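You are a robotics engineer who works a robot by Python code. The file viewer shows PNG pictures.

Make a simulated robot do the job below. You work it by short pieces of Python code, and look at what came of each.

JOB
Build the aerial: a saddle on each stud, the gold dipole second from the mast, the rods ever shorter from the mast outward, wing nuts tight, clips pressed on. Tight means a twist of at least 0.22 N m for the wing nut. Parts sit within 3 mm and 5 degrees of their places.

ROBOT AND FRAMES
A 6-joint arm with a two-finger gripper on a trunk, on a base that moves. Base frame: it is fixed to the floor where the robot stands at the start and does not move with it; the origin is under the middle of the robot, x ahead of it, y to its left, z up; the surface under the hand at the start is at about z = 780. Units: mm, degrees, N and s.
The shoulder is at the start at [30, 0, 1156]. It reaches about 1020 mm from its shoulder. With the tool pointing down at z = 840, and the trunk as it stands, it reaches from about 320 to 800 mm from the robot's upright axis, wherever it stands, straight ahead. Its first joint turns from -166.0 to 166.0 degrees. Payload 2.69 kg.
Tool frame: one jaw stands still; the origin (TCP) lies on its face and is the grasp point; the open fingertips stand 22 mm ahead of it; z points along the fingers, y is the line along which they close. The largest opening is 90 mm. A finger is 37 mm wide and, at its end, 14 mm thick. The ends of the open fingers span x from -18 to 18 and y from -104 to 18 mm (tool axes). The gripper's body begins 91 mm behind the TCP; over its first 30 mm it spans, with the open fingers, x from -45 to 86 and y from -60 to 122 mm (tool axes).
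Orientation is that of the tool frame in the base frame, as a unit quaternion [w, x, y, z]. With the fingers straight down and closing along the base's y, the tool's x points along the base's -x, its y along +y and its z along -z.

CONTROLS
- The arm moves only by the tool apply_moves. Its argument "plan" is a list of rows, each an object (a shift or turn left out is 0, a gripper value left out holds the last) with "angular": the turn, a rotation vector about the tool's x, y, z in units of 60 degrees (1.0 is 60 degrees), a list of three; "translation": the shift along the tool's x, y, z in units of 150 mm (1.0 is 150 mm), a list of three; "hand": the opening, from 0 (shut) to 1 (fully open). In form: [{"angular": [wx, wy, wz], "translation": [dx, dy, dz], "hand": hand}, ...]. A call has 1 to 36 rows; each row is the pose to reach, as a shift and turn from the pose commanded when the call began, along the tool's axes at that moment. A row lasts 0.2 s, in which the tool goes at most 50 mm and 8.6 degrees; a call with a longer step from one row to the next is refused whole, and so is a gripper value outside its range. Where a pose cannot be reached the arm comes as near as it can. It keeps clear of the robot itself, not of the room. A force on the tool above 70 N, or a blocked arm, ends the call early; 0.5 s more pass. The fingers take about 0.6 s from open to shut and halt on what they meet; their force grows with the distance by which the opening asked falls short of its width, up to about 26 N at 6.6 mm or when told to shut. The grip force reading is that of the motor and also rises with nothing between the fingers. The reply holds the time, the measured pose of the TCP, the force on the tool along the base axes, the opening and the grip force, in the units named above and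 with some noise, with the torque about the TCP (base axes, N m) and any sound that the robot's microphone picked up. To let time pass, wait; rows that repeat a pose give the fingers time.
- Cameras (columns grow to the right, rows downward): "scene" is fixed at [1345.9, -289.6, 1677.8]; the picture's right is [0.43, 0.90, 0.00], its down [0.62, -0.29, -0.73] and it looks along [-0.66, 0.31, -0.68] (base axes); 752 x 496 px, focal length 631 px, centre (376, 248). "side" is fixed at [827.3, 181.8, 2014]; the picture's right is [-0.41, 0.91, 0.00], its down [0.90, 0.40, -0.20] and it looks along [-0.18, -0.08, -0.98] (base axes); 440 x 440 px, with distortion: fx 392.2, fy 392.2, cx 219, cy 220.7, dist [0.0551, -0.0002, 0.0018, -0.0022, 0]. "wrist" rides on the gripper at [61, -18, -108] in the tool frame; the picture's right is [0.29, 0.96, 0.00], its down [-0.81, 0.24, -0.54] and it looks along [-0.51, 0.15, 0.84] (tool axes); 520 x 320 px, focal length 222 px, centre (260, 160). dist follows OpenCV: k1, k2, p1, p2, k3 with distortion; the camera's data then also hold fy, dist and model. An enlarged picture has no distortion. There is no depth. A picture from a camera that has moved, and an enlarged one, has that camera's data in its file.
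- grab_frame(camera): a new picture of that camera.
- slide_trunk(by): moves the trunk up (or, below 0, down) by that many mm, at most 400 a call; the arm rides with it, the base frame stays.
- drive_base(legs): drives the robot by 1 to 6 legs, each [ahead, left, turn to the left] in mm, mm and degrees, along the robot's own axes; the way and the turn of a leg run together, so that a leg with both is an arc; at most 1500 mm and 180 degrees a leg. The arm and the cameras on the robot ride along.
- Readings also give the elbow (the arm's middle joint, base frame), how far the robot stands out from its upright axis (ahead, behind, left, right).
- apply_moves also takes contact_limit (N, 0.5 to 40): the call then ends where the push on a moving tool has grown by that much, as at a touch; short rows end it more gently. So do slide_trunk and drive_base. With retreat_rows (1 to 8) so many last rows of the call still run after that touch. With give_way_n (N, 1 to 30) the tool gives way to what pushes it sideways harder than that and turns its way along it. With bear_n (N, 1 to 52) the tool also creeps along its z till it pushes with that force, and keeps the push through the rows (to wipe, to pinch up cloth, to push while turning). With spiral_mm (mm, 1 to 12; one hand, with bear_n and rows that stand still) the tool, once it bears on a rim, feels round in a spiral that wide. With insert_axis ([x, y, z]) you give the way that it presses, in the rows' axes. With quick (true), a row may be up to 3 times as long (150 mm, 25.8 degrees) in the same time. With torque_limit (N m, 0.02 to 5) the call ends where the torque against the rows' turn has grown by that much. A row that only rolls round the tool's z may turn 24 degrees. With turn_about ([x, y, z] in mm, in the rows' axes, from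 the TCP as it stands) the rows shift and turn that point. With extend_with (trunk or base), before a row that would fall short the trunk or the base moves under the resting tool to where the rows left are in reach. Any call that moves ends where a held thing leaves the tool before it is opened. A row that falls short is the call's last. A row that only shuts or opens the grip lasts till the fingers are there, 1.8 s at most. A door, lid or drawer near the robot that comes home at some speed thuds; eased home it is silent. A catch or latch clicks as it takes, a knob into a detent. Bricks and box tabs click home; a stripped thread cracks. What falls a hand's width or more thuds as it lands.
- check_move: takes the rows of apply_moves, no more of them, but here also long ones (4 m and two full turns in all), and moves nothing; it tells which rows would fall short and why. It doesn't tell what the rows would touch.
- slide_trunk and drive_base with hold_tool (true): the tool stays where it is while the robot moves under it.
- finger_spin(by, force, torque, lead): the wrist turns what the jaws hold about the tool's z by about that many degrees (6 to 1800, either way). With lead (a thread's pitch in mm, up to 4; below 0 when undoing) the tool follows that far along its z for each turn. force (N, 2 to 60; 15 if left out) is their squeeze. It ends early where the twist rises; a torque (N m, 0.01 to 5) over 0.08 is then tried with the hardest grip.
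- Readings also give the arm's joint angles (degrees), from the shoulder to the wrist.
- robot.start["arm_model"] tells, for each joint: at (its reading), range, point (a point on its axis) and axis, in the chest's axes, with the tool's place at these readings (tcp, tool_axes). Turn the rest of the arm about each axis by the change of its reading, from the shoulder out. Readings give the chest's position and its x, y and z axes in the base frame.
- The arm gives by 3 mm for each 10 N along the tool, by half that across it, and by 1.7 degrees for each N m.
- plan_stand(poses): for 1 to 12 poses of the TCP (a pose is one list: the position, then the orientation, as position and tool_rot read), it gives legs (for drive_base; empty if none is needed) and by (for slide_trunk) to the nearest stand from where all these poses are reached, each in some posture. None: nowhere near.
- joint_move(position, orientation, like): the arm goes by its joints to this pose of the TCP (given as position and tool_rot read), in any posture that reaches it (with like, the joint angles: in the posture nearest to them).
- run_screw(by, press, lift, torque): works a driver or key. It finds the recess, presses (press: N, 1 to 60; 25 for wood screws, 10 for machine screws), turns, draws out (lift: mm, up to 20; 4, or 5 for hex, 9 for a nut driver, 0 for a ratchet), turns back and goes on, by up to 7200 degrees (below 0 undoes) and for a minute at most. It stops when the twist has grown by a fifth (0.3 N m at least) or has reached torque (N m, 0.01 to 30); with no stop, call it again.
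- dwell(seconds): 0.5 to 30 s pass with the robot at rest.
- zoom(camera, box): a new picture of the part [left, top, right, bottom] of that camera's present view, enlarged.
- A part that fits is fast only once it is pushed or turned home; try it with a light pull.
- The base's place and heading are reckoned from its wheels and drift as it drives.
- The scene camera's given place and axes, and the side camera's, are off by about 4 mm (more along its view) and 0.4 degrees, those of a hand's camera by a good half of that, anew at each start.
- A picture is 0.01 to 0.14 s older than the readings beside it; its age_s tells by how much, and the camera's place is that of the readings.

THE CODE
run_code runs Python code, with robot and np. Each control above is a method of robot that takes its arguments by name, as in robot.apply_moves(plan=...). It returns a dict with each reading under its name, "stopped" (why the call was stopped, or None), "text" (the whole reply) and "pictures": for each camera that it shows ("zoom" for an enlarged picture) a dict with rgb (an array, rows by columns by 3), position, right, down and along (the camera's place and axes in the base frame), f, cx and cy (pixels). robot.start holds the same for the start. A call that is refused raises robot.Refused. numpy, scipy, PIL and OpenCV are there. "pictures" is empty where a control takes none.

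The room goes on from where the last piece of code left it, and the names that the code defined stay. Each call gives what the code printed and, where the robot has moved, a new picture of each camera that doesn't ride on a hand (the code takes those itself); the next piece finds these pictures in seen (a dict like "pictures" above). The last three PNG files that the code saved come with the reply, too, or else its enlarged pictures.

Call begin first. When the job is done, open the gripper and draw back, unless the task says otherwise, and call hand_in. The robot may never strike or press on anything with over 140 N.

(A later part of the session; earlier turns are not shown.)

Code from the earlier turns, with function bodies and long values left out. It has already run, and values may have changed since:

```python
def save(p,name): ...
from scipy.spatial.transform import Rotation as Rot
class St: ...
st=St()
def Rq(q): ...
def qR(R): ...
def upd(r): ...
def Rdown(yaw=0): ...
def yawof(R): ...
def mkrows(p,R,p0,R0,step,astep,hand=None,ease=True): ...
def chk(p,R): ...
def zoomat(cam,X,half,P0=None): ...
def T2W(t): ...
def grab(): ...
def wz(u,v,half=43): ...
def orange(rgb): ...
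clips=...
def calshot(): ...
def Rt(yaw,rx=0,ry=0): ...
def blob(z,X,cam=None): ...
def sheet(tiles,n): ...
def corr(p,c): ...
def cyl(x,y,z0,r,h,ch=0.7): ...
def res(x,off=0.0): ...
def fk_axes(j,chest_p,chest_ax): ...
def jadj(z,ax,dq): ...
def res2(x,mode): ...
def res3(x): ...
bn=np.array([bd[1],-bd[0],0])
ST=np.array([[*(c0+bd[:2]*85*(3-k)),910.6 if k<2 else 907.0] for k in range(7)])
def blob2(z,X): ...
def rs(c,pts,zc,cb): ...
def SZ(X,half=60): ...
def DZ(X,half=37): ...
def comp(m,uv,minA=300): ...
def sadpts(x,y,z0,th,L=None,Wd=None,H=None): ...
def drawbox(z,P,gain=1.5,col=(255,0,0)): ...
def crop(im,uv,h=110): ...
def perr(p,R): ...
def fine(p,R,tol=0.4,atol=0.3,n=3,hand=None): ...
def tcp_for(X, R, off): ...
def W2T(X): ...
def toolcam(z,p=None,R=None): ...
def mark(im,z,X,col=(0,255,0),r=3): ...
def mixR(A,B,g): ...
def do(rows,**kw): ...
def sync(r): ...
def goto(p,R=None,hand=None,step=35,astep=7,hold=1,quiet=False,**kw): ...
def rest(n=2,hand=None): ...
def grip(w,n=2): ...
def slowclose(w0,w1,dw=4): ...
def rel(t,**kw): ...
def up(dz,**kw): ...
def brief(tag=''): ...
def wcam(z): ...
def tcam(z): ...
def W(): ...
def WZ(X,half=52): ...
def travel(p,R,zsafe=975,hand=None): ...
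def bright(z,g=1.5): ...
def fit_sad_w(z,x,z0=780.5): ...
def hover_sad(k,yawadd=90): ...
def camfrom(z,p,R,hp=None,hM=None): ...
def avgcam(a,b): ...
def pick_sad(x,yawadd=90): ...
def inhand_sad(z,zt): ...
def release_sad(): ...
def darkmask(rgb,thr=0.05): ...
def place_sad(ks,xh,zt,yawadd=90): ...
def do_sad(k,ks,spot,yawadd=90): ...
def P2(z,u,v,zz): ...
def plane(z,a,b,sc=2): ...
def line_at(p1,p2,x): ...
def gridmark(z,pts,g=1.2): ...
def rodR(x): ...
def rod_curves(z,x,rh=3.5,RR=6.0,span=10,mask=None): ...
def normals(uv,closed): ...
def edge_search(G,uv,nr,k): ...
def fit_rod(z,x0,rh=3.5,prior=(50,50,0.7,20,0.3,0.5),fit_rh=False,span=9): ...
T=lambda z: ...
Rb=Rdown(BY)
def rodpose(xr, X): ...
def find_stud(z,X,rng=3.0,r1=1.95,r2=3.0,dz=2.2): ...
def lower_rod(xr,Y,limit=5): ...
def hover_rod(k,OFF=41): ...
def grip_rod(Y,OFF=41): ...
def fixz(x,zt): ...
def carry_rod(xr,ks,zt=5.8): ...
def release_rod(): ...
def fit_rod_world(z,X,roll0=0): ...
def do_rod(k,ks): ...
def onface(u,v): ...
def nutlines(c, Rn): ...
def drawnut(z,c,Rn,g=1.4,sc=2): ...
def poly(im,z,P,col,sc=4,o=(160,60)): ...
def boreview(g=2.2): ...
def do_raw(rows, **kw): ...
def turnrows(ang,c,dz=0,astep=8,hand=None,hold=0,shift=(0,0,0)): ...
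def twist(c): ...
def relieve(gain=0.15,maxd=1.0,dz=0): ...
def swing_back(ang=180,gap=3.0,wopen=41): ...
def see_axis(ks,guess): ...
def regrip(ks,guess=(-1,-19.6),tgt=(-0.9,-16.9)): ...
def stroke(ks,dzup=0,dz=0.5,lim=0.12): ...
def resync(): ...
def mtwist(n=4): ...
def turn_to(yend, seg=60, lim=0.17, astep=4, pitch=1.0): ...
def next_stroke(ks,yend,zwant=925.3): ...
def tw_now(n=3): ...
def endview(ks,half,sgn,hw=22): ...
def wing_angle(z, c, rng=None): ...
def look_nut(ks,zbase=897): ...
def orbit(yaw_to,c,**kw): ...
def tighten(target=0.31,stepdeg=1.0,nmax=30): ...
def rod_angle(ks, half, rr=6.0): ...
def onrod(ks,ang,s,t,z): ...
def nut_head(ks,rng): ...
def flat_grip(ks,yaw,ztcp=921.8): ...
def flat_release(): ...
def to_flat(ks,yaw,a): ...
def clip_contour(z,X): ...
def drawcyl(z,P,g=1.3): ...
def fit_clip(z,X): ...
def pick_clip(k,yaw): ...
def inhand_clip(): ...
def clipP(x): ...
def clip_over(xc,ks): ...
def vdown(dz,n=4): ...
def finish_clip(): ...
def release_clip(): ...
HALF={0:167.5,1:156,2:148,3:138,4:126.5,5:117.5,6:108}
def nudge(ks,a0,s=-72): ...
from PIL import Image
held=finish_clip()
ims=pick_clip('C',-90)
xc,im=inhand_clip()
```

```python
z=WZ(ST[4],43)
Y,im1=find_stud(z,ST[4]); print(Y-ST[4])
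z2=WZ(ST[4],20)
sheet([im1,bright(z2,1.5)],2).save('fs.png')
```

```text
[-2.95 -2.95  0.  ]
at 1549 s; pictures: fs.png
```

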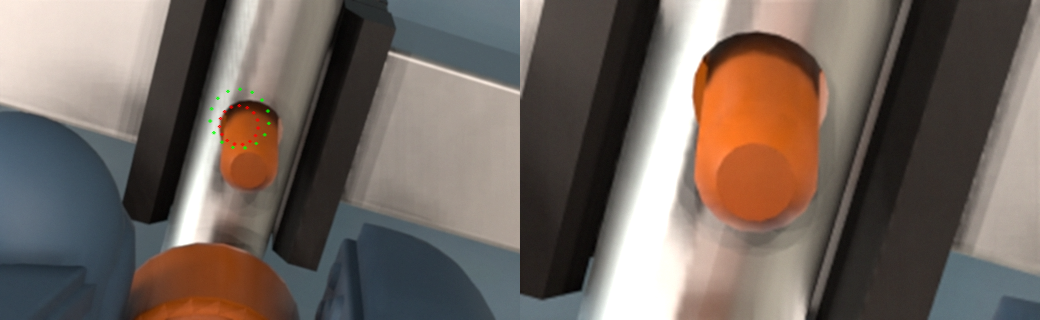

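```python
def stud_fix(ks):
    z2=WZ(ST[ks],22)
    Y,im1=find_stud(z2,ST[ks],rng=1.8); print('stud',Y-ST[ks])
    return Y,im1
Y,im1=stud_fix(4)
Yc=st.cp+st.cR.apply(W2T(Y)); print(Yc-ST[4], st.p-st.cp)
x2,im0=inhand_clip()
sheet([im0,im1],2).save('fs.png')
```

```text
stud [ 1.3  -0.85  0.  ]
[ 1.6  -0.57  0.33] [-0.29 -0.29 -0.33]
in hand [ 0.04 -9.66 22.66  1.39 -0.31] [ 0.06  0.02 -0.04  0.01  0.01 -0.18  0.04  0.    0.11  0.34  0.04  0.02 -0.15 -0.33  0.14  0.37]
at 1549 s; pictures: fs.png
```

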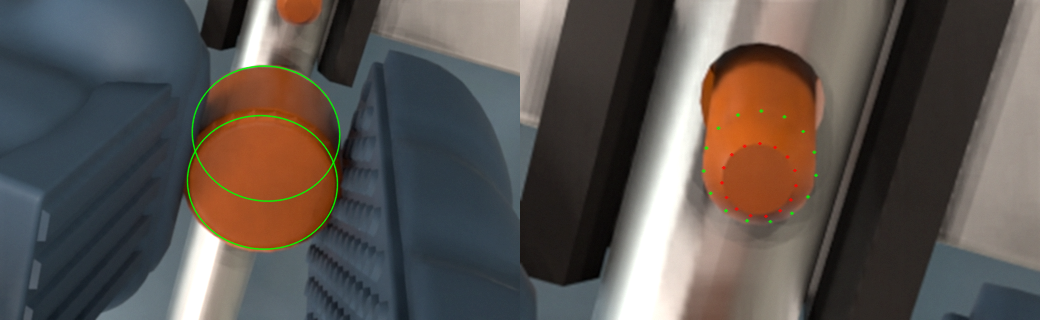

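```python
goto(tcp_for(Yc+[0,0,2.2],st.cR,(xc[:3]+x2[:3])/2),st.cR,step=5,hold=3); brief('above')
for i in range(18):
    vdown(1.0); brief(str(i))
    if st.r['mean force'][2]>6 or np.hypot(*st.r['mean force'][:2])>8: break
```

```text
above p [559.6 146.  934. ] c [559.86 145.1  933.35] yaw -2.5 tilt [-0.22  0.23] F [-0.08, 0.08, 0.31] M [0.0, -0.04, -0.03] w 18.4 g 25.6 
0 p [559.5 146.3 933.1] c [559.86 145.1  932.35] yaw -2.5 tilt [-0.33  0.47] F [0.34, -0.11, 0.14] M [0.01, 0.01, -0.02] w 18.4 g 25.7 
1 p [559.6 143.9 931.7] c [559.86 145.1  931.35] yaw -2.6 tilt [-0.34  0.35] F [-0.22, -0.21, 0.06] M [0.01, 0.0, 0.02] w 18.4 g 26.4 
2 p [559.8 145.2 930.2] c [559.86 145.1  930.35] yaw -2.6 tilt [-0.33  0.47] F [-0.02, -0.48, -0.05] M [-0.01, 0.0, -0.03] w 18.4 g 25.7 
3 p [558.3 146.1 929.8] c [559.86 145.1  929.35] yaw -2.5 tilt [-0.34  0.35] F [0.39, -0.62, 0.82] M [0.03, -0.02, 0.01] w 18.4 g 26.1 
4 p [560.9 145.8 928.5] c [559.86 145.1  928.35] yaw -2.5 tilt [-0.34  0.35] F [0.27, -0.56, 0.41] M [-0.03, -0.04, 0.01] w 18.4 g 25.0 
5 p [560.8 145.8 928.5] c [559.86 145.1  927.35] yaw -2.5 tilt [-0.34  0.35] F [0.4, -0.74, -0.18] M [0.0, 0.0, 0.04] w 18.4 g 26.0 
6 p [558.6 145.9 925.2] c [559.86 145.1  926.35] yaw -2.5 tilt [-0.22  0.46] F [0.19, -0.2, -0.07] M [-0.01, 0.02, 0.0] w 18.4 g 25.5 
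7 p [559.1 145.8 924.5] c [559.86 145.1  925.35] yaw -2.5 tilt [-0.22  0.46] F [0.09, -0.04, 0.15] M [-0.01, 0.03, -0.02] w 18.4 g 25.9 
8 p [559.8 144.2 922.6] c [559.86 145.1  924.35] yaw -2.5 tilt [-0.22  0.46] F [0.08, 0.01, 0.09] M [0.0, 0.0, 0.03] w 18.4 g 26.3 
9 p [559.8 144.2 922.6] c [559.86 145.1  923.35] yaw -2.5 tilt [-0.22  0.46] F [-0.18, -0.23, -0.34] M [0.02, 0.01, 0.01] w 18.4 g 25.9 
10 p [558.3 145.5 922.3] c [559.86 145.1  922.35] yaw -2.5 tilt [-0.22  0.46] F [0.04, -0.09, -0.26] M [-0.01, -0.02, -0.02] w 18.4 g 25.7 
11 p [559.1 146.7 921.2] c [559.86 145.1  921.35] yaw -2.6 tilt [-0.34  0.24] F [-1.11, -1.31, 0.27] M [-0.03, 0.02, 0.0] w 18.4 g 26.1 
12 p [559.1 144.5 919.1] c [559.86 145.1  920.35] yaw -2.5 tilt [-0.33  0.58] F [-1.41, -0.75, -1.14] M [0.08, -0.01, 0.0] w 18.4 g 26.2  heard: snap
13 p [559.2 144.6 919.1] c [559.86 145.1  919.35] yaw -2.5 tilt [-0.33  0.47] F [-2.34, -3.03, 0.48] M [0.03, -0.01, -0.02] w 18.4 g 25.8 
14 p [559.2 144.6 919.1] c [559.86 145.1  918.35] yaw -2.6 tilt [-0.34  0.35] F [-3.12, -2.56, 3.34] M [0.02, 0.02, -0.02] w 18.4 g 26.0 
15 p [559.2 144.6 919.1] c [559.86 145.1  917.35] yaw -2.5 tilt [-0.34  0.35] F [-3.0, -2.74, 6.44] M [-0.02, 0.04, -0.02] w 18.4 g 26.1
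at 1565 s; pictures: scene, side
```

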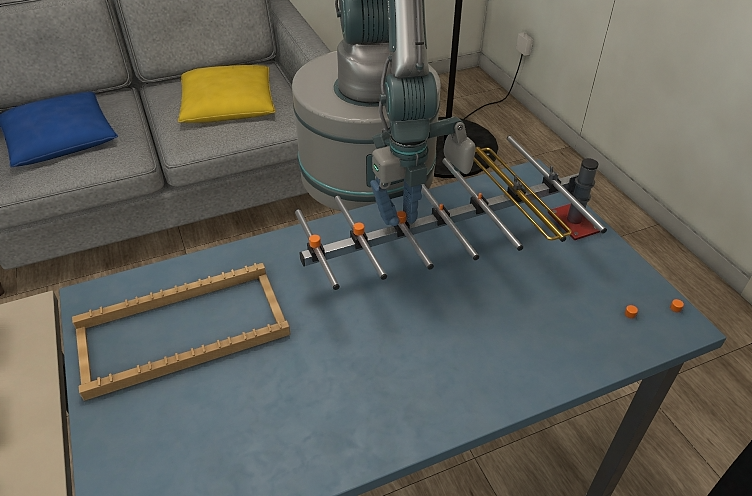

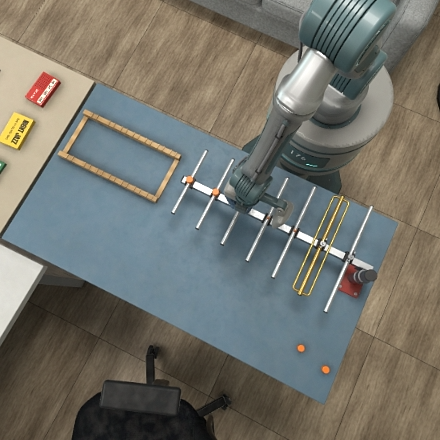

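```python
held=finish_clip(); print(held)
if held:
    release_clip()
    a=bright(WZ(ST[4],60),1.2)
    ims=pick_clip('D',-90)
    xc,im=inhand_clip()
    sheet([a]+ims+[im],2).save('pick.png')
```

```text
press p [559.1 144.5 919.1] c [559.86 145.1  916.55] yaw -2.5 tilt [-0.22  0.35] F [-0.74, -0.56, 8.54] M [0.03, 0.01, -0.02] w 18.4 g 25.5 
press p [559.1 144.5 919.1] c [559.86 145.1  915.75] yaw -2.5 tilt [-0.22  0.35] F [-0.05, -0.75, 8.31] M [0.01, 0.0, -0.03] w 18.4 g 25.7 
press p [559.1 144.5 919. ] c [559.86 145.1  914.95] yaw -2.5 tilt [-0.22  0.23] F [-0.87, -0.65, 11.45] M [-0.04, 0.03, -0.06] w 18.4 g 25.8 
pull x9 p [559.  144.4 919.2] c [559.86 145.1  922.15] yaw -2.5 tilt [-0.21  0.81] F [2.63, -0.89, -5.72] M [0.15, -0.09, -0.03] w 18.4 g 25.8 
back p [559.  144.4 919.1] c [559.86 145.1  918.95] yaw -2.6 tilt [-0.22  0.58] F [1.02, -4.15, 2.88] M [0.0, -0.01, 0.01] w 18.4 g 26.0 
True
every row is in reach
hover p [875. 465. 827.] c [874.8  464.19 826.12] yaw -90.0 tilt [-0.08  0.24] F [0.15, -0.26, -0.12] M [0.03, 0.0, -0.01] w 35.9 g 0.0 
D [858.77 464.08 788.  ] [858.68 462.86] 0.11499374566240397
table p [870.2 463.5 802.4] c [870.69 462.93 802.41] yaw -90.0 tilt [-0.08  0.24] F [0.9, -0.5, 0.0] M [-0.02, 0.01, 0.0] w 35.9 g 0.0 STOP
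 p [870.2 463.4 802.5] c [870.69 462.93 802.41] yaw -90.0 tilt [-0.08  0.24] F [0.16, -0.3, -0.07] M [0.01, 0.0, 0.0] w 35.9 g 0.0 
gripped p [870.6 463.2 803.1] c [869.49 462.93 802.41] yaw -89.9 tilt [-0.08 -0.08] F [-0.1, -0.06, 0.31] M [0.0, 0.02, 0.01] w 18.5 g 23.1 
lifted p [869.6 463.6 826. ] c [869.53 463.16 826.94] yaw -89.9 tilt [-0.08 -0.08] F [-0.15, 0.01, 0.01] M [0.05, 0.02, 0.04] w 18.5 g 23.4 
in hand [-0.29 -9.37 22.48  0.73  0.48] [ 0.05  0.   -0.07  0.04 -0.01 -0.09 -0.    0.01  0.1   0.52  0.1  -0.01 -0.11 -0.25  0.09  0.27]
at 1601 s; pictures: scene, side, pick.png
```

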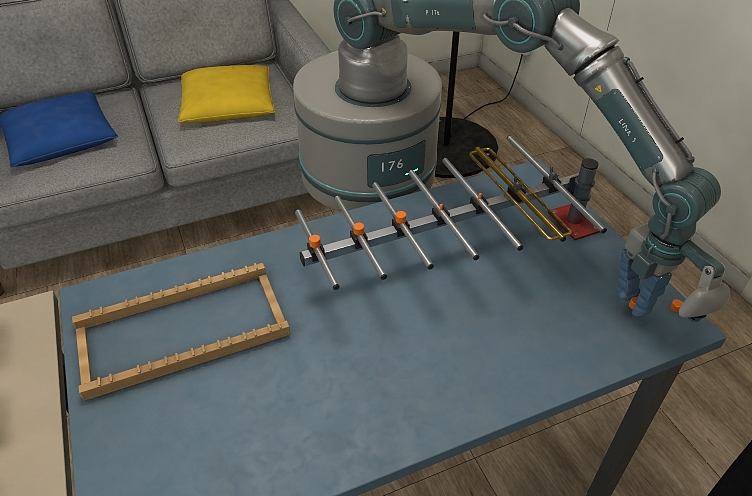

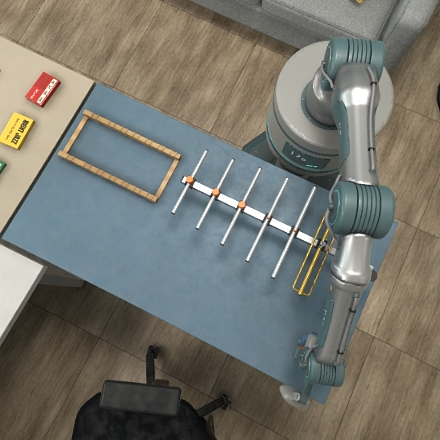

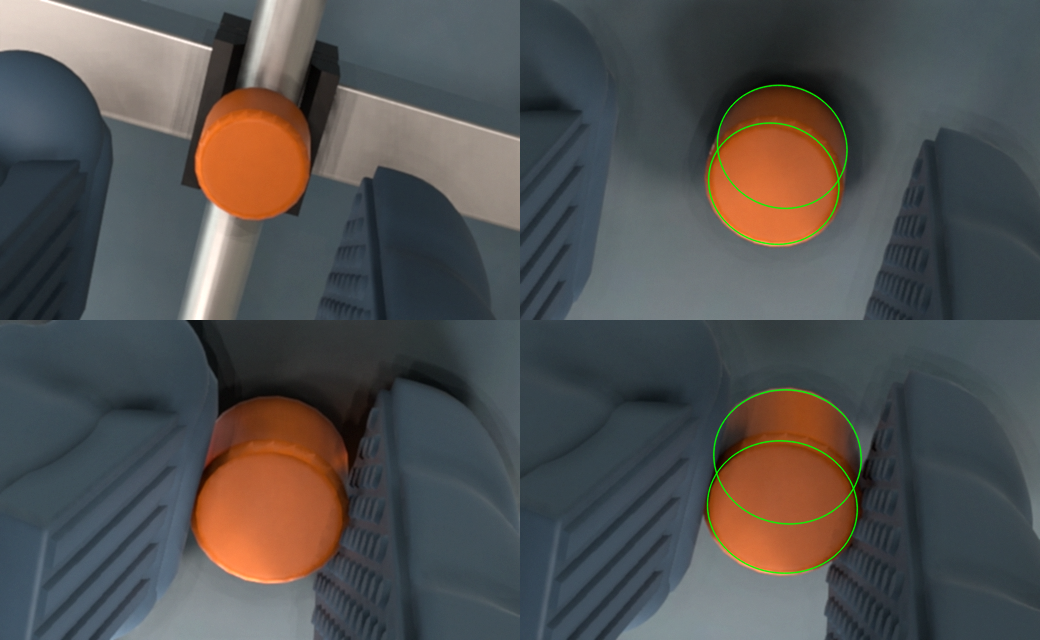

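```python
def clip_over(xc,ks):
    Rc=Rot.from_euler('xy',xc[3:5],degrees=True); R=Rb*Rc.inv()
    p=tcp_for(ST[ks]+[0,0,4]+bn*19,R,xc[:3])
    goto([st.cp[0],st.cp[1],985],st.cR,step=25,hold=0); goto([p[0],p[1],985],R,step=30,hold=0); goto(p,R,step=12,hold=3); brief('aside')
    x2,im0=inhand_clip()
    Y,im1=stud_fix(ks); assert np.linalg.norm(Y-ST[ks])<2.4
    Yc=st.cp+st.cR.apply(W2T(Y)); print(Yc-ST[ks])
    goto(tcp_for(Yc+[0,0,2.5],R,(xc[:3]+x2[:3])/2),R,step=5,hold=3); brief('above')
    return [im0,im1]
ims=clip_over(xc,3)
sheet(ims,2).save('over.png')
```

```text
aside p [579.3 228.1 935.1] c [579.87 229.15 934.68] yaw -2.4 tilt [0.71 0.9 ] F [0.25, -0.05, -0.14] M [0.02, 0.02, 0.06] w 18.5 g 22.9 
in hand [-0.55 -9.48 22.62  1.29 -0.84] [ 0.    0.09 -0.04  0.01 -0.02 -0.1   0.08  0.01  0.02  0.28  0.01 -0.11  0.07 -0.09  0.02  0.27]
stud [ 1.1 -0.5  0. ]
[ 1.31 -0.13 -0.14]
above p [562.5 229.8 931.9] c [562.22 230.   932.86] yaw -2.4 tilt [0.71 0.9 ] F [-0.1, -0.49, 0.05] M [0.0, 0.01, -0.05] w 18.5 g 23.3
at 1610 s; pictures: scene, side, over.png
```

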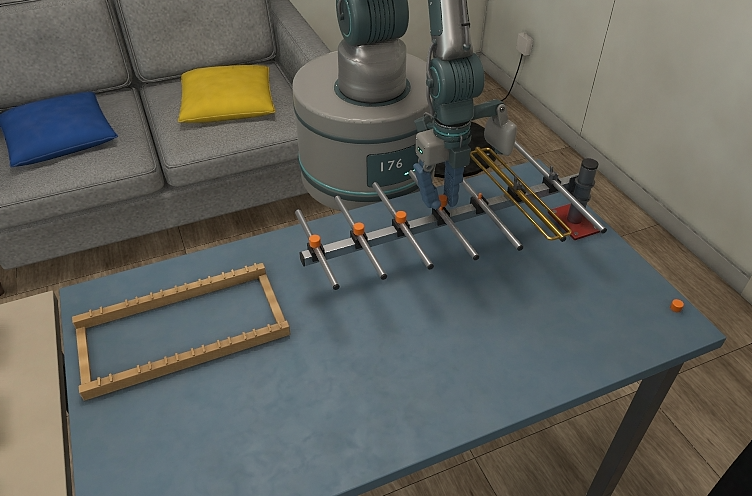

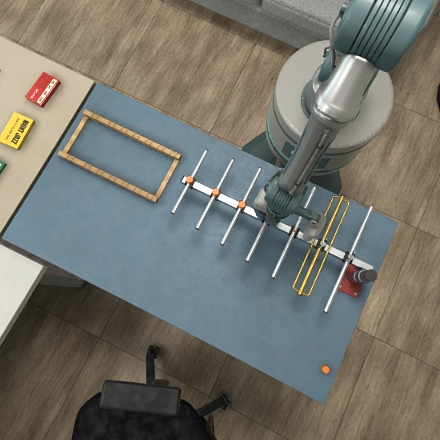

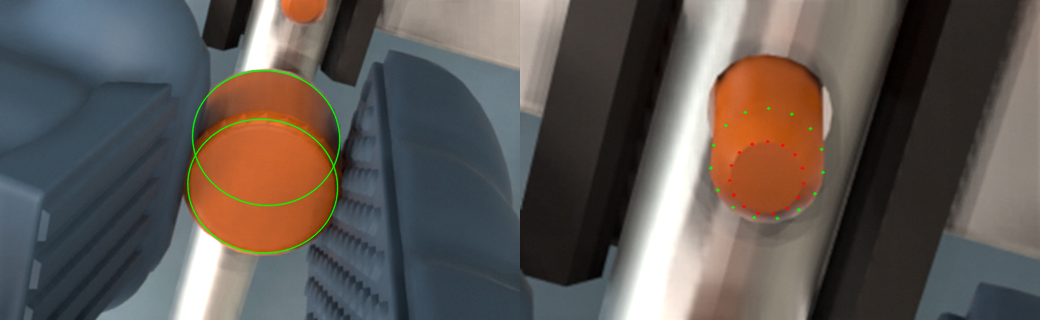

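```python
for i in range(18):
    vdown(1.0); brief(str(i))
    if st.r['mean force'][2]>6 or np.hypot(*st.r['mean force'][:2])>8: break
```

```text
0 p [562.5 229.8 931.9] c [562.22 230.   931.86] yaw -2.4 tilt [0.71 0.9 ] F [-0.28, -0.78, -0.1] M [0.0, 0.01, -0.04] w 18.5 g 22.8 
1 p [561.5 230.6 930.1] c [562.22 230.   930.86] yaw -2.4 tilt [0.71 0.9 ] F [0.3, -0.53, 0.03] M [-0.02, -0.01, -0.01] w 18.5 g 22.9 
2 p [561.1 229.8 928.7] c [562.22 230.   929.86] yaw -2.4 tilt [0.71 0.9 ] F [0.35, -0.4, 0.63] M [-0.02, 0.0, 0.01] w 18.5 g 23.6 
3 p [562.  230.4 928. ] c [562.22 230.   928.86] yaw -2.4 tilt [0.82 0.9 ] F [0.93, -1.31, 0.43] M [-0.03, -0.02, 0.0] w 18.5 g 23.8 
4 p [561.7 230.  926.7] c [562.22 230.   927.86] yaw -2.4 tilt [0.71 0.9 ] F [0.12, -1.14, 0.29] M [-0.04, -0.03, 0.02] w 18.5 g 23.2 
5 p [561.  230.  925.7] c [562.22 230.   926.86] yaw -2.4 tilt [0.71 0.9 ] F [0.1, -0.92, 0.1] M [-0.01, 0.0, 0.02] w 18.5 g 23.6 
6 p [561.8 229.9 925. ] c [562.22 230.   925.86] yaw -2.4 tilt [0.71 0.9 ] F [0.15, -1.17, 0.37] M [0.01, 0.0, 0.01] w 18.5 g 22.6 
7 p [561.9 230.4 923.9] c [562.22 230.   924.86] yaw -2.4 tilt [0.71 0.9 ] F [0.05, -1.36, 0.15] M [0.0, 0.03, -0.03] w 18.5 g 23.5 
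8 p [561.5 229.7 922. ] c [562.22 230.   923.86] yaw -2.4 tilt [0.71 0.9 ] F [-0.19, -1.2, 0.63] M [-0.02, 0.01, 0.01] w 18.5 g 23.0 
9 p [561.4 230.2 921.1] c [562.22 230.   922.86] yaw -2.4 tilt [0.71 0.9 ] F [-0.34, -1.23, 0.38] M [-0.01, -0.01, 0.0] w 18.5 g 23.4 
10 p [562.9 230.  920.9] c [562.22 230.   921.86] yaw -2.4 tilt [0.71 0.9 ] F [-0.03, -0.96, 0.07] M [-0.05, -0.01, -0.03] w 18.5 g 23.8 
11 p [562.8 230.  920.9] c [562.22 230.   920.86] yaw -2.4 tilt [0.71 0.9 ] F [0.08, -1.18, 0.18] M [-0.06, 0.0, 0.01] w 18.5 g 22.7 
12 p [561.8 230.4 918.3] c [562.22 230.   919.86] yaw -2.4 tilt [0.71 0.9 ] F [-0.19, -0.96, 0.09] M [-0.03, 0.0, 0.02] w 18.5 g 23.7 
13 p [561.8 230.1 918.7] c [562.22 230.   918.86] yaw -2.4 tilt [0.71 0.9 ] F [-0.69, -1.75, 4.46] M [-0.07, 0.08, 0.02] w 18.5 g 23.3  heard: snap
14 p [561.8 230.2 918.7] c [562.22 230.   917.86] yaw -2.4 tilt [0.59 0.68] F [-1.67, -2.54, 7.51] M [-0.03, 0.05, -0.01] w 18.5 g 23.8
at 1624 s; pictures: scene, side
```

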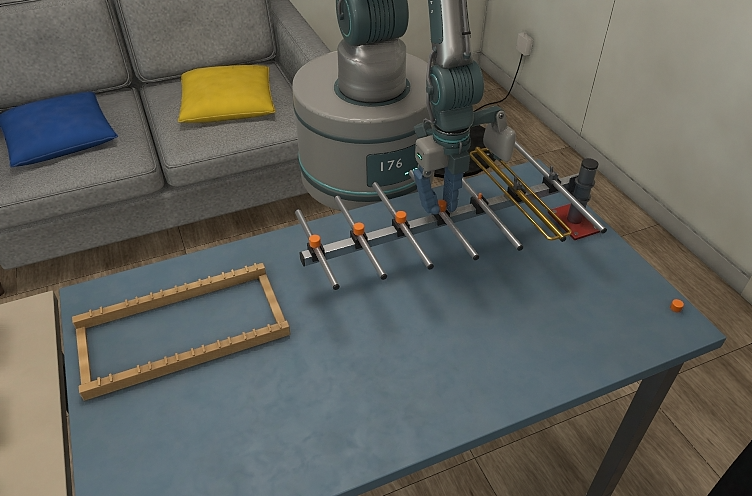

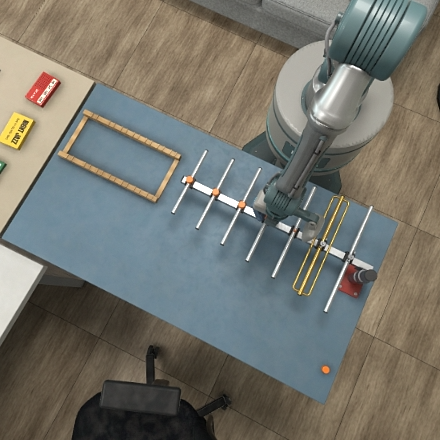

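```python
held=finish_clip(); print(held)
if held:
    release_clip()
    save(WZ(ST[3],60),'clip3.png')
    up(20)
X=clips['E']
for yaw in (0,20,-20,45,-45,90):
    R=Rdown(yaw)
    for z in (985,900,826,800):
        ph=tcp_for([X[0],X[1],z],R,[0,-16,0]); print(yaw,z,ph,np.hypot(ph[0]-152.7,ph[1]-248.6).round(),chk(ph,R)['text'][:150])
```

```text
press p [561.9 230.1 918.6] c [562.22 230.   917.06] yaw -2.4 tilt [0.59 0.79] F [-1.52, -0.66, 8.61] M [-0.06, 0.03, -0.02] w 18.5 g 23.0 
press p [561.9 230.2 918.6] c [562.22 230.   916.26] yaw -2.4 tilt [0.59 0.68] F [-2.46, -2.44, 12.14] M [-0.15, 0.07, -0.04] w 18.5 g 23.6 
pull x7 p [562.  230.1 918.6] c [562.22 230.   921.86] yaw -2.5 tilt [0.82 0.9 ] F [2.31, -2.26, -3.04] M [-0.02, -0.06, -0.03] w 18.5 g 23.3 
back p [561.9 230.2 918.6] c [562.22 230.   918.66] yaw -2.4 tilt [0.58 0.56] F [-0.15, -4.68, 3.16] M [-0.11, 0.01, -0.02] w 18.5 g 23.2 
True
0 985 [883.74 567.51 985.  ] 798.0 every row is in reach
0 900 [883.74 567.51 900.  ] 798.0 every row is in reach
0 826 [883.74 567.51 826.  ] 798.0 every row is in reach
0 800 [883.74 567.51 800.  ] 798.0 every row is in reach
20 985 [878.26 566.54 985.  ] 792.0 every row is in reach
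20 900 [878.26 566.54 900.  ] 792.0 every row is in reach
20 826 [878.26 566.54 826.  ] 792.0 every row is in reach
20 800 [878.26 566.54 800.  ] 792.0 every row is in reach
-20 985 [889.21 566.54 985.  ] 802.0 every row is in reach
-20 900 [889.21 566.54 900.  ] 802.0 every row is in reach
-20 826 [889.21 566.54 826.  ] 802.0 every row is in reach
-20 800 [889.21 566.54 800.  ] 802.0 every row is in reach
45 985 [872.42 562.82 985.  ] 785.0 every row is in reach
45 900 [872.42 562.82 900.  ] 785.0 every row is in reach
45 826 [872.42 562.82 826.  ] 785.0 every row is in reach
45 800 [872.42 562.82 800.  ] 785.0 every row is in reach
-45 985 [895.05 562.82 985.  ] 806.0 every row is in reach
-45 900 [895.05 562.82 900.  ] 806.0 every row is in reach
-45 826 [895.05 562.82 826.  ] 806.0 every row is in reach
-45 800 [895.05 562.82 800.  ] 806.0 every row is in reach
90 985 [867.74 551.51 985.  ] 777.0 every row is in reach
90 900 [867.74 551.51 900.  ] 777.0 every row is in reach
90 826 [867.74 551.51 826.  ] 777.0 every row is in reach
90 800 [867.74 551.51 800.  ] 777.0 every row is in reach
at 1641 s; pictures: scene, side, clip3.png
```

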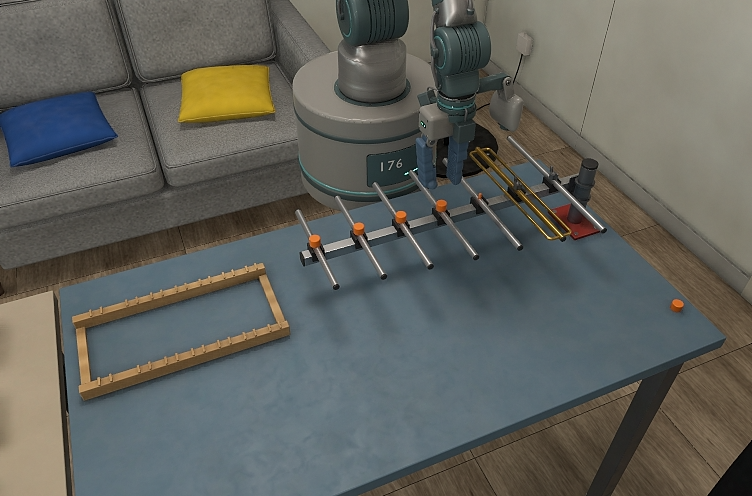

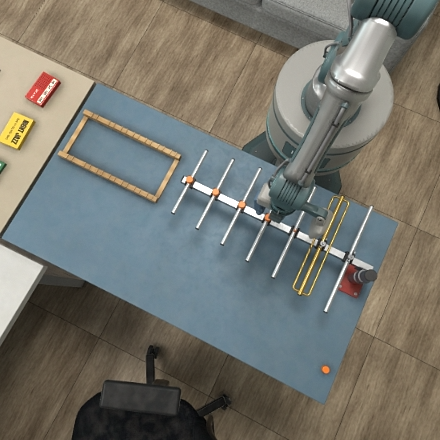

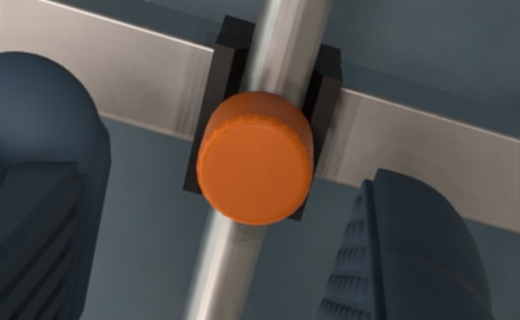

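```python
ims=pick_clip('E',0)
xc,im=inhand_clip()
sheet(ims+[im],3).save('pick.png')
```

```text
every row is in reach
hover p [882.7 569.  825.6] c [883.61 567.69 825.95] yaw -0.0 tilt [0. 0.] F [-0.13, 0.03, 0.02] M [0.01, 0.03, -0.01] w 36.6 g 0.1 
E [883.74 551.51 788.  ] [883.36 550.21] 0.05089439351052513
table p [882.6 564.2 802.5] c [883.32 562.21 802.51] yaw -0.0 tilt [0. 0.] F [0.5, -0.7, 0.3] M [0.01, 0.01, -0.04] w 36.6 g 0.1 STOP
 p [882.6 564.2 802.7] c [883.32 562.21 802.51] yaw -0.0 tilt [0. 0.] F [-0.02, -0.21, 0.05] M [-0.04, 0.0, 0.01] w 36.6 g 0.1 
gripped p [882.7 561.  802.1] c [883.32 561.01 802.51] yaw -0.1 tilt [-0.11  0.11] F [-0.05, -0.01, 0.29] M [-0.01, 0.03, 0.01] w 18.2 g 26.0 
lifted p [883.5 561.2 826.3] c [883.38 561.08 827.11] yaw -0.1 tilt [-0.11  0.11] F [-0.04, 0.18, -0.17] M [0.0, 0.01, -0.03] w 18.2 g 25.6 
in hand [-1.42 -9.68 22.63  1.62 -0.44] [-0.01  0.03  0.03 -0.01  0.04 -0.06 -0.07  0.06  0.12  0.35  0.07 -0.02 -0.03 -0.1   0.04  0.21]
at 1658 s; pictures: scene, side, pick.png
```

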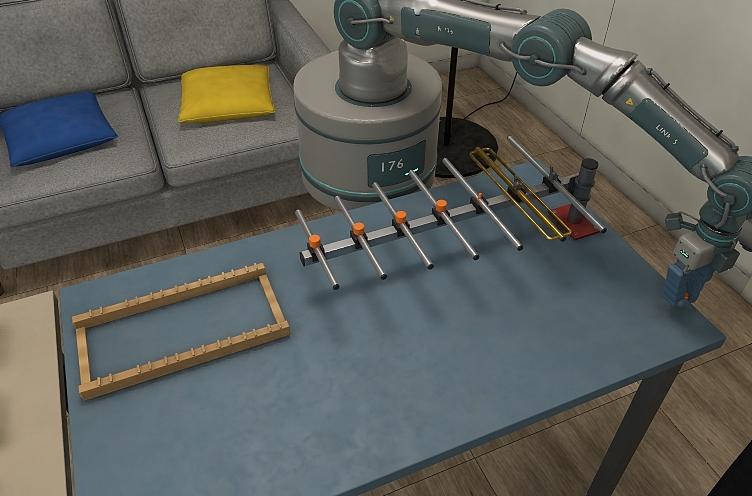

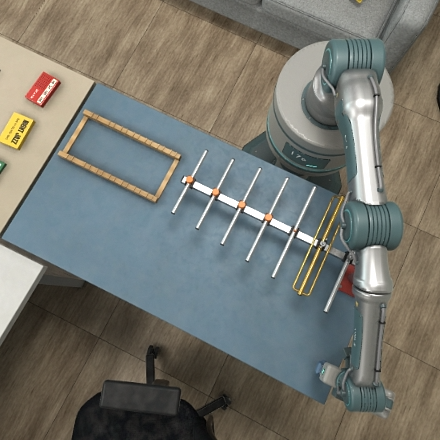

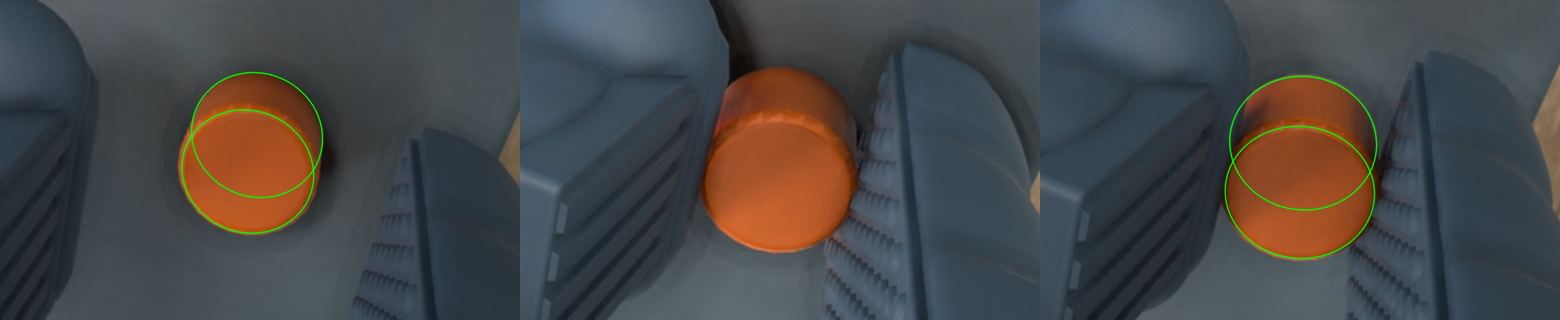

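```python
ims=clip_over(xc,2)
sheet(ims,2).save('over.png')
```

```text
aside p [581.6 313.5 934.5] c [582.39 314.15 934.84] yaw -2.2 tilt [-0.2   1.61] F [-0.48, -0.19, 0.0] M [-0.04, -0.01, 0.0] w 18.2 g 25.4 
in hand [-1.36 -9.56 22.51  1.46 -0.75] [-0.01  0.07  0.02  0.04 -0.09 -0.09  0.03  0.02  0.07  0.31  0.02 -0.02 -0.03 -0.12  0.04  0.28]
stud [ 0.55 -0.4   0.  ]
[ 0.84 -0.13  0.15]
above p [563.7 314.6 932.9] c [564.33 314.8  933.41] yaw -2.2 tilt [-0.32  1.5 ] F [-0.41, 0.28, -0.09] M [0.01, 0.02, 0.05] w 18.2 g 25.7
at 1667 s; pictures: scene, side, over.png
```

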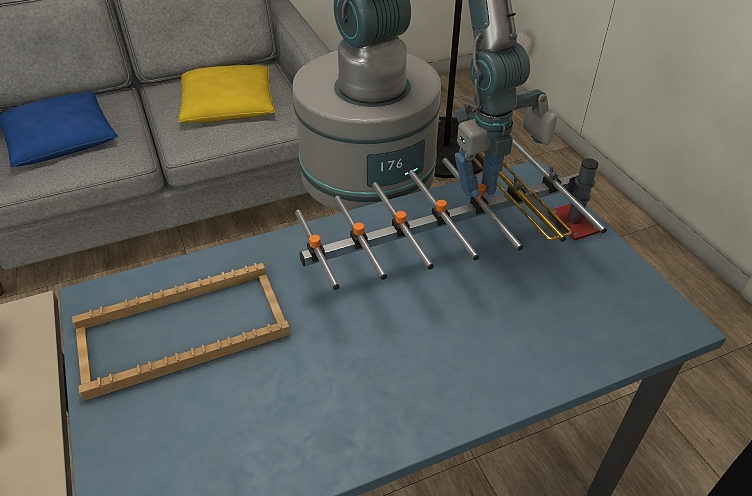

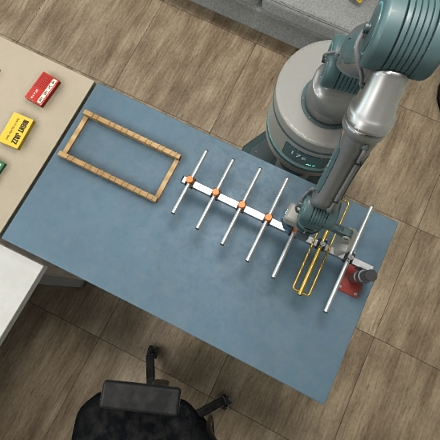

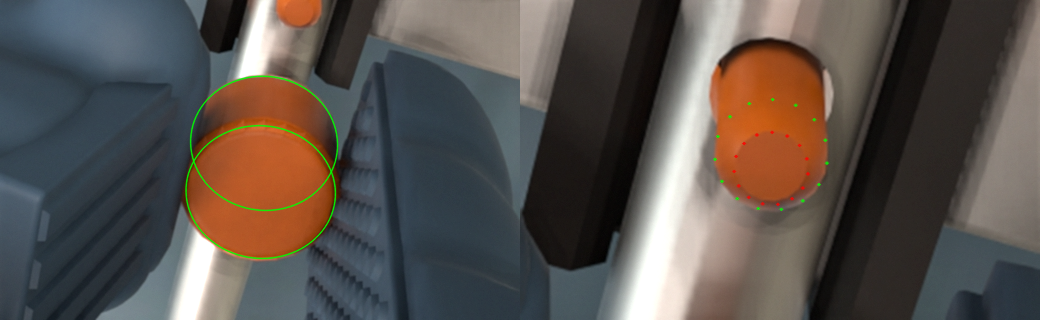

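```python
for i in range(18):
    vdown(1.0); brief(str(i))
    if st.r['mean force'][2]>6 or np.hypot(*st.r['mean force'][:2])>8: break
```

```text
0 p [564.2 314.1 931.3] c [564.33 314.8  932.41] yaw -2.2 tilt [-0.32  1.5 ] F [-0.39, -0.17, 0.05] M [0.03, -0.01, 0.0] w 18.2 g 26.0 
1 p [564.  314.5 931.6] c [564.33 314.8  931.41] yaw -2.2 tilt [-0.32  1.5 ] F [0.04, -0.12, -0.08] M [0.01, 0.04, 0.03] w 18.2 g 25.9 
2 p [564.4 314.1 930.1] c [564.33 314.8  930.41] yaw -2.2 tilt [-0.32  1.5 ] F [-0.15, -0.01, -0.16] M [0.03, 0.01, 0.02] w 18.2 g 25.7 
3 p [563.4 313.7 930. ] c [564.33 314.8  929.41] yaw -2.2 tilt [-0.32  1.5 ] F [0.45, 0.29, 0.02] M [0.01, 0.04, 0.0] w 18.2 g 26.3 
4 p [563.3 313.5 928.8] c [564.33 314.8  928.41] yaw -2.2 tilt [-0.32  1.5 ] F [0.9, -0.62, 0.01] M [0.02, 0.0, 0.02] w 18.2 g 26.4 
5 p [564.3 313.8 926.7] c [564.33 314.8  927.41] yaw -2.1 tilt [-0.32  1.5 ] F [1.14, -0.16, 0.44] M [-0.06, -0.03, -0.01] w 18.2 g 26.0 
6 p [564.3 313.8 926.6] c [564.33 314.8  926.41] yaw -2.1 tilt [-0.32  1.5 ] F [1.33, -0.19, 0.06] M [0.0, -0.03, 0.0] w 18.2 g 25.6 
7 p [563.6 315.  924.9] c [564.33 314.8  925.41] yaw -2.1 tilt [-0.32  1.5 ] F [0.93, -0.34, 0.45] M [0.02, -0.02, 0.03] w 18.2 g 25.8 
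8 p [563.6 315.  924.8] c [564.33 314.8  924.41] yaw -2.1 tilt [-0.32  1.5 ] F [1.75, -0.06, -0.09] M [0.02, -0.02, 0.01] w 18.2 g 26.4 
9 p [564.3 314.7 924.6] c [564.33 314.8  923.41] yaw -2.2 tilt [-0.2   1.49] F [0.97, -1.52, 0.1] M [0.01, -0.02, 0.04] w 18.2 g 25.8 
10 p [564.3 315.1 921.7] c [564.33 314.8  922.41] yaw -2.2 tilt [-0.2   1.49] F [0.65, -2.12, 0.32] M [-0.08, -0.07, -0.01] w 18.2 g 26.2 
11 p [563.9 314.8 921.9] c [564.33 314.8  921.41] yaw -2.0 tilt [-0.21  1.38] F [0.62, -0.72, -0.1] M [0.01, -0.04, 0.02] w 18.2 g 26.0 
12 p [563.2 314.8 920.8] c [564.33 314.8  920.41] yaw -2.1 tilt [-0.2   1.49] F [0.76, -2.02, 0.18] M [-0.06, -0.01, -0.02] w 18.2 g 25.6 
13 p [563.8 315.  920.6] c [564.33 314.8  919.41] yaw -2.1 tilt [-0.2   1.38] F [1.06, -0.69, 0.45] M [-0.11, -0.01, -0.03] w 18.2 g 25.7  heard: snap
14 p [563.8 315.  920.6] c [564.33 314.8  918.41] yaw -2.1 tilt [-0.2   1.49] F [-0.11, -2.09, 3.28] M [-0.14, 0.0, 0.01] w 18.2 g 26.0 
15 p [563.8 315.  920.6] c [564.33 314.8  917.41] yaw -2.1 tilt [-0.2   1.49] F [-0.48, -1.4, 6.36] M [-0.17, 0.01, -0.03] w 18.2 g 25.8
at 1682 s; pictures: scene, side
```

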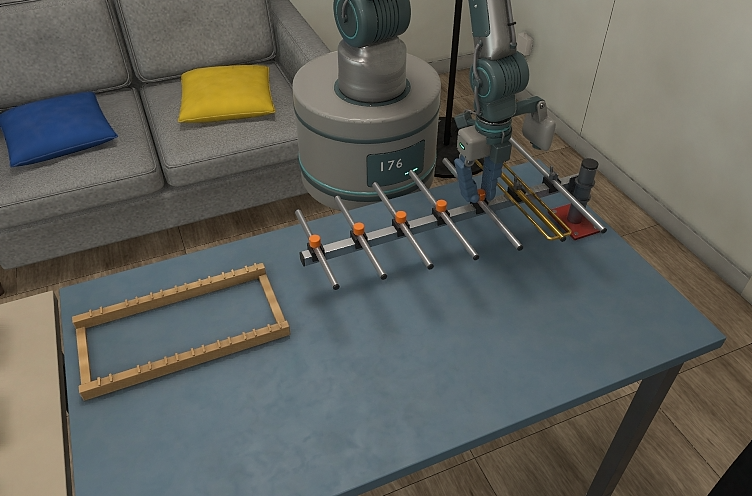

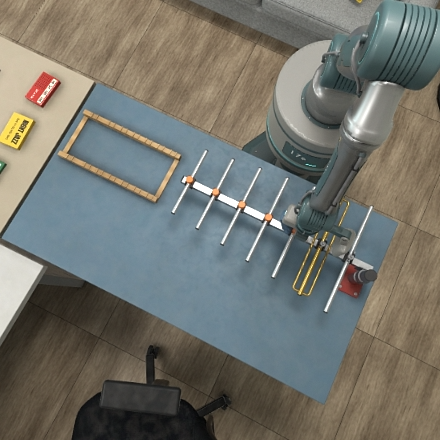

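```python
held=finish_clip(); print(held)
assert held
release_clip()
up(40)
goto([600,-300,1000],Rdown(-20),hold=3); brief('aside')
for k in range(7):
    print(k,HALF[k],rod_angle(k,HALF[k])[0][0])
```

```text
press p [563.8 315.  920.6] c [564.33 314.8  916.61] yaw -2.1 tilt [-0.2   1.38] F [-0.88, -2.24, 9.29] M [-0.16, 0.03, -0.01] w 18.2 g 25.7 
pull x5 p [563.8 315.  920.7] c [564.33 314.8  920.61] yaw -2.0 tilt [-0.32  1.49] F [1.0, -0.34, -3.25] M [0.09, -0.01, 0.02] w 18.2 g 26.0 
back p [563.8 315.  920.6] c [564.33 314.8  919.01] yaw -2.1 tilt [-0.31  1.61] F [0.77, -0.18, 3.52] M [-0.02, 0.0, -0.01] w 18.2 g 25.4 
True
aside p [ 601.7 -299.8  998.4] c [ 600.2  -299.98  999.81] yaw -19.9 tilt [-0.07  0.25] F [0.05, -0.38, -0.27] M [0.01, 0.01, -0.03] w 32.2 g 0.2 
0 167.5 -0.25
1 156 0.33
2 148 -0.01
3 138 -0.24
4 126.5 -0.36
5 117.5 -0.39
6 108 0.15
at 1699 s; pictures: scene, side, 1903_zoom.png, 1904_zoom.png, 1905_zoom.png
```

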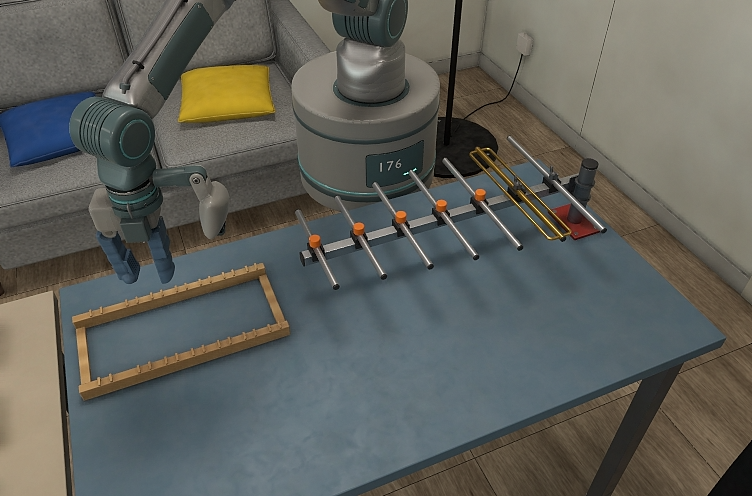

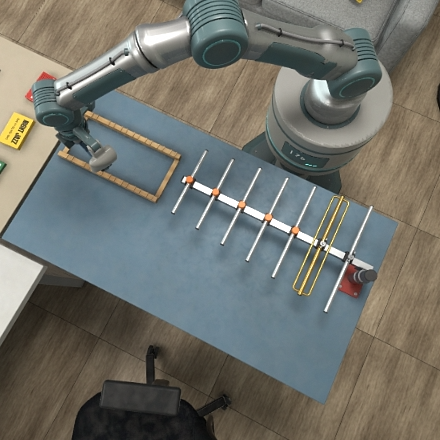

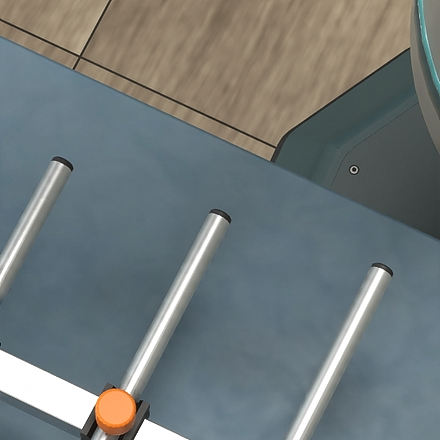

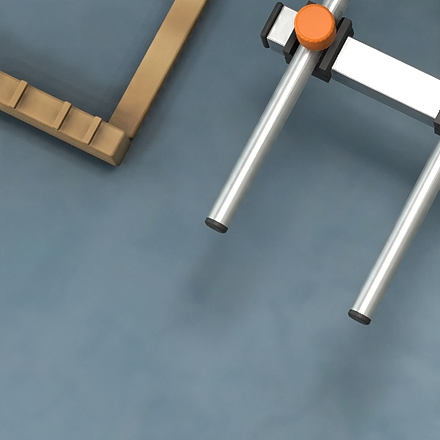

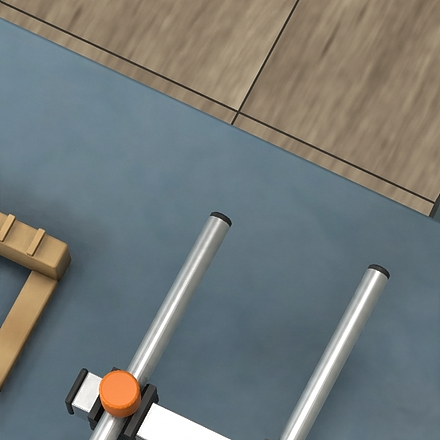

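```python
t=[]
for ks in (0,1):
    for rep in range(2):
        th,im=nut_head(ks,(140,200)); print(ks,th)
    t.append(np.array(Image.fromarray(np.asarray(im)).resize((500,330))))
for ks in range(7):
    z=SZ(ST[ks]-[0,0,12],25); t.append(np.array(Image.fromarray(bright(z,1.4)).resize((500,330))))
sheet(t,3).save('final_studs.png')
z=SZ(ST[3]+[0,40,-20],190); Image.fromarray(bright(z,1.2)).resize((1128,744)).save('final_scene.png')
z=DZ(ST[3]+[0,40,-20],115); Image.fromarray(z['rgb']).resize((880,880)).save('final_side.png')
```

```text
0 165.5
0 165.5
1 167.5
1 167.5
at 1699 s; pictures: final_studs.png, final_scene.png, final_side.png
```

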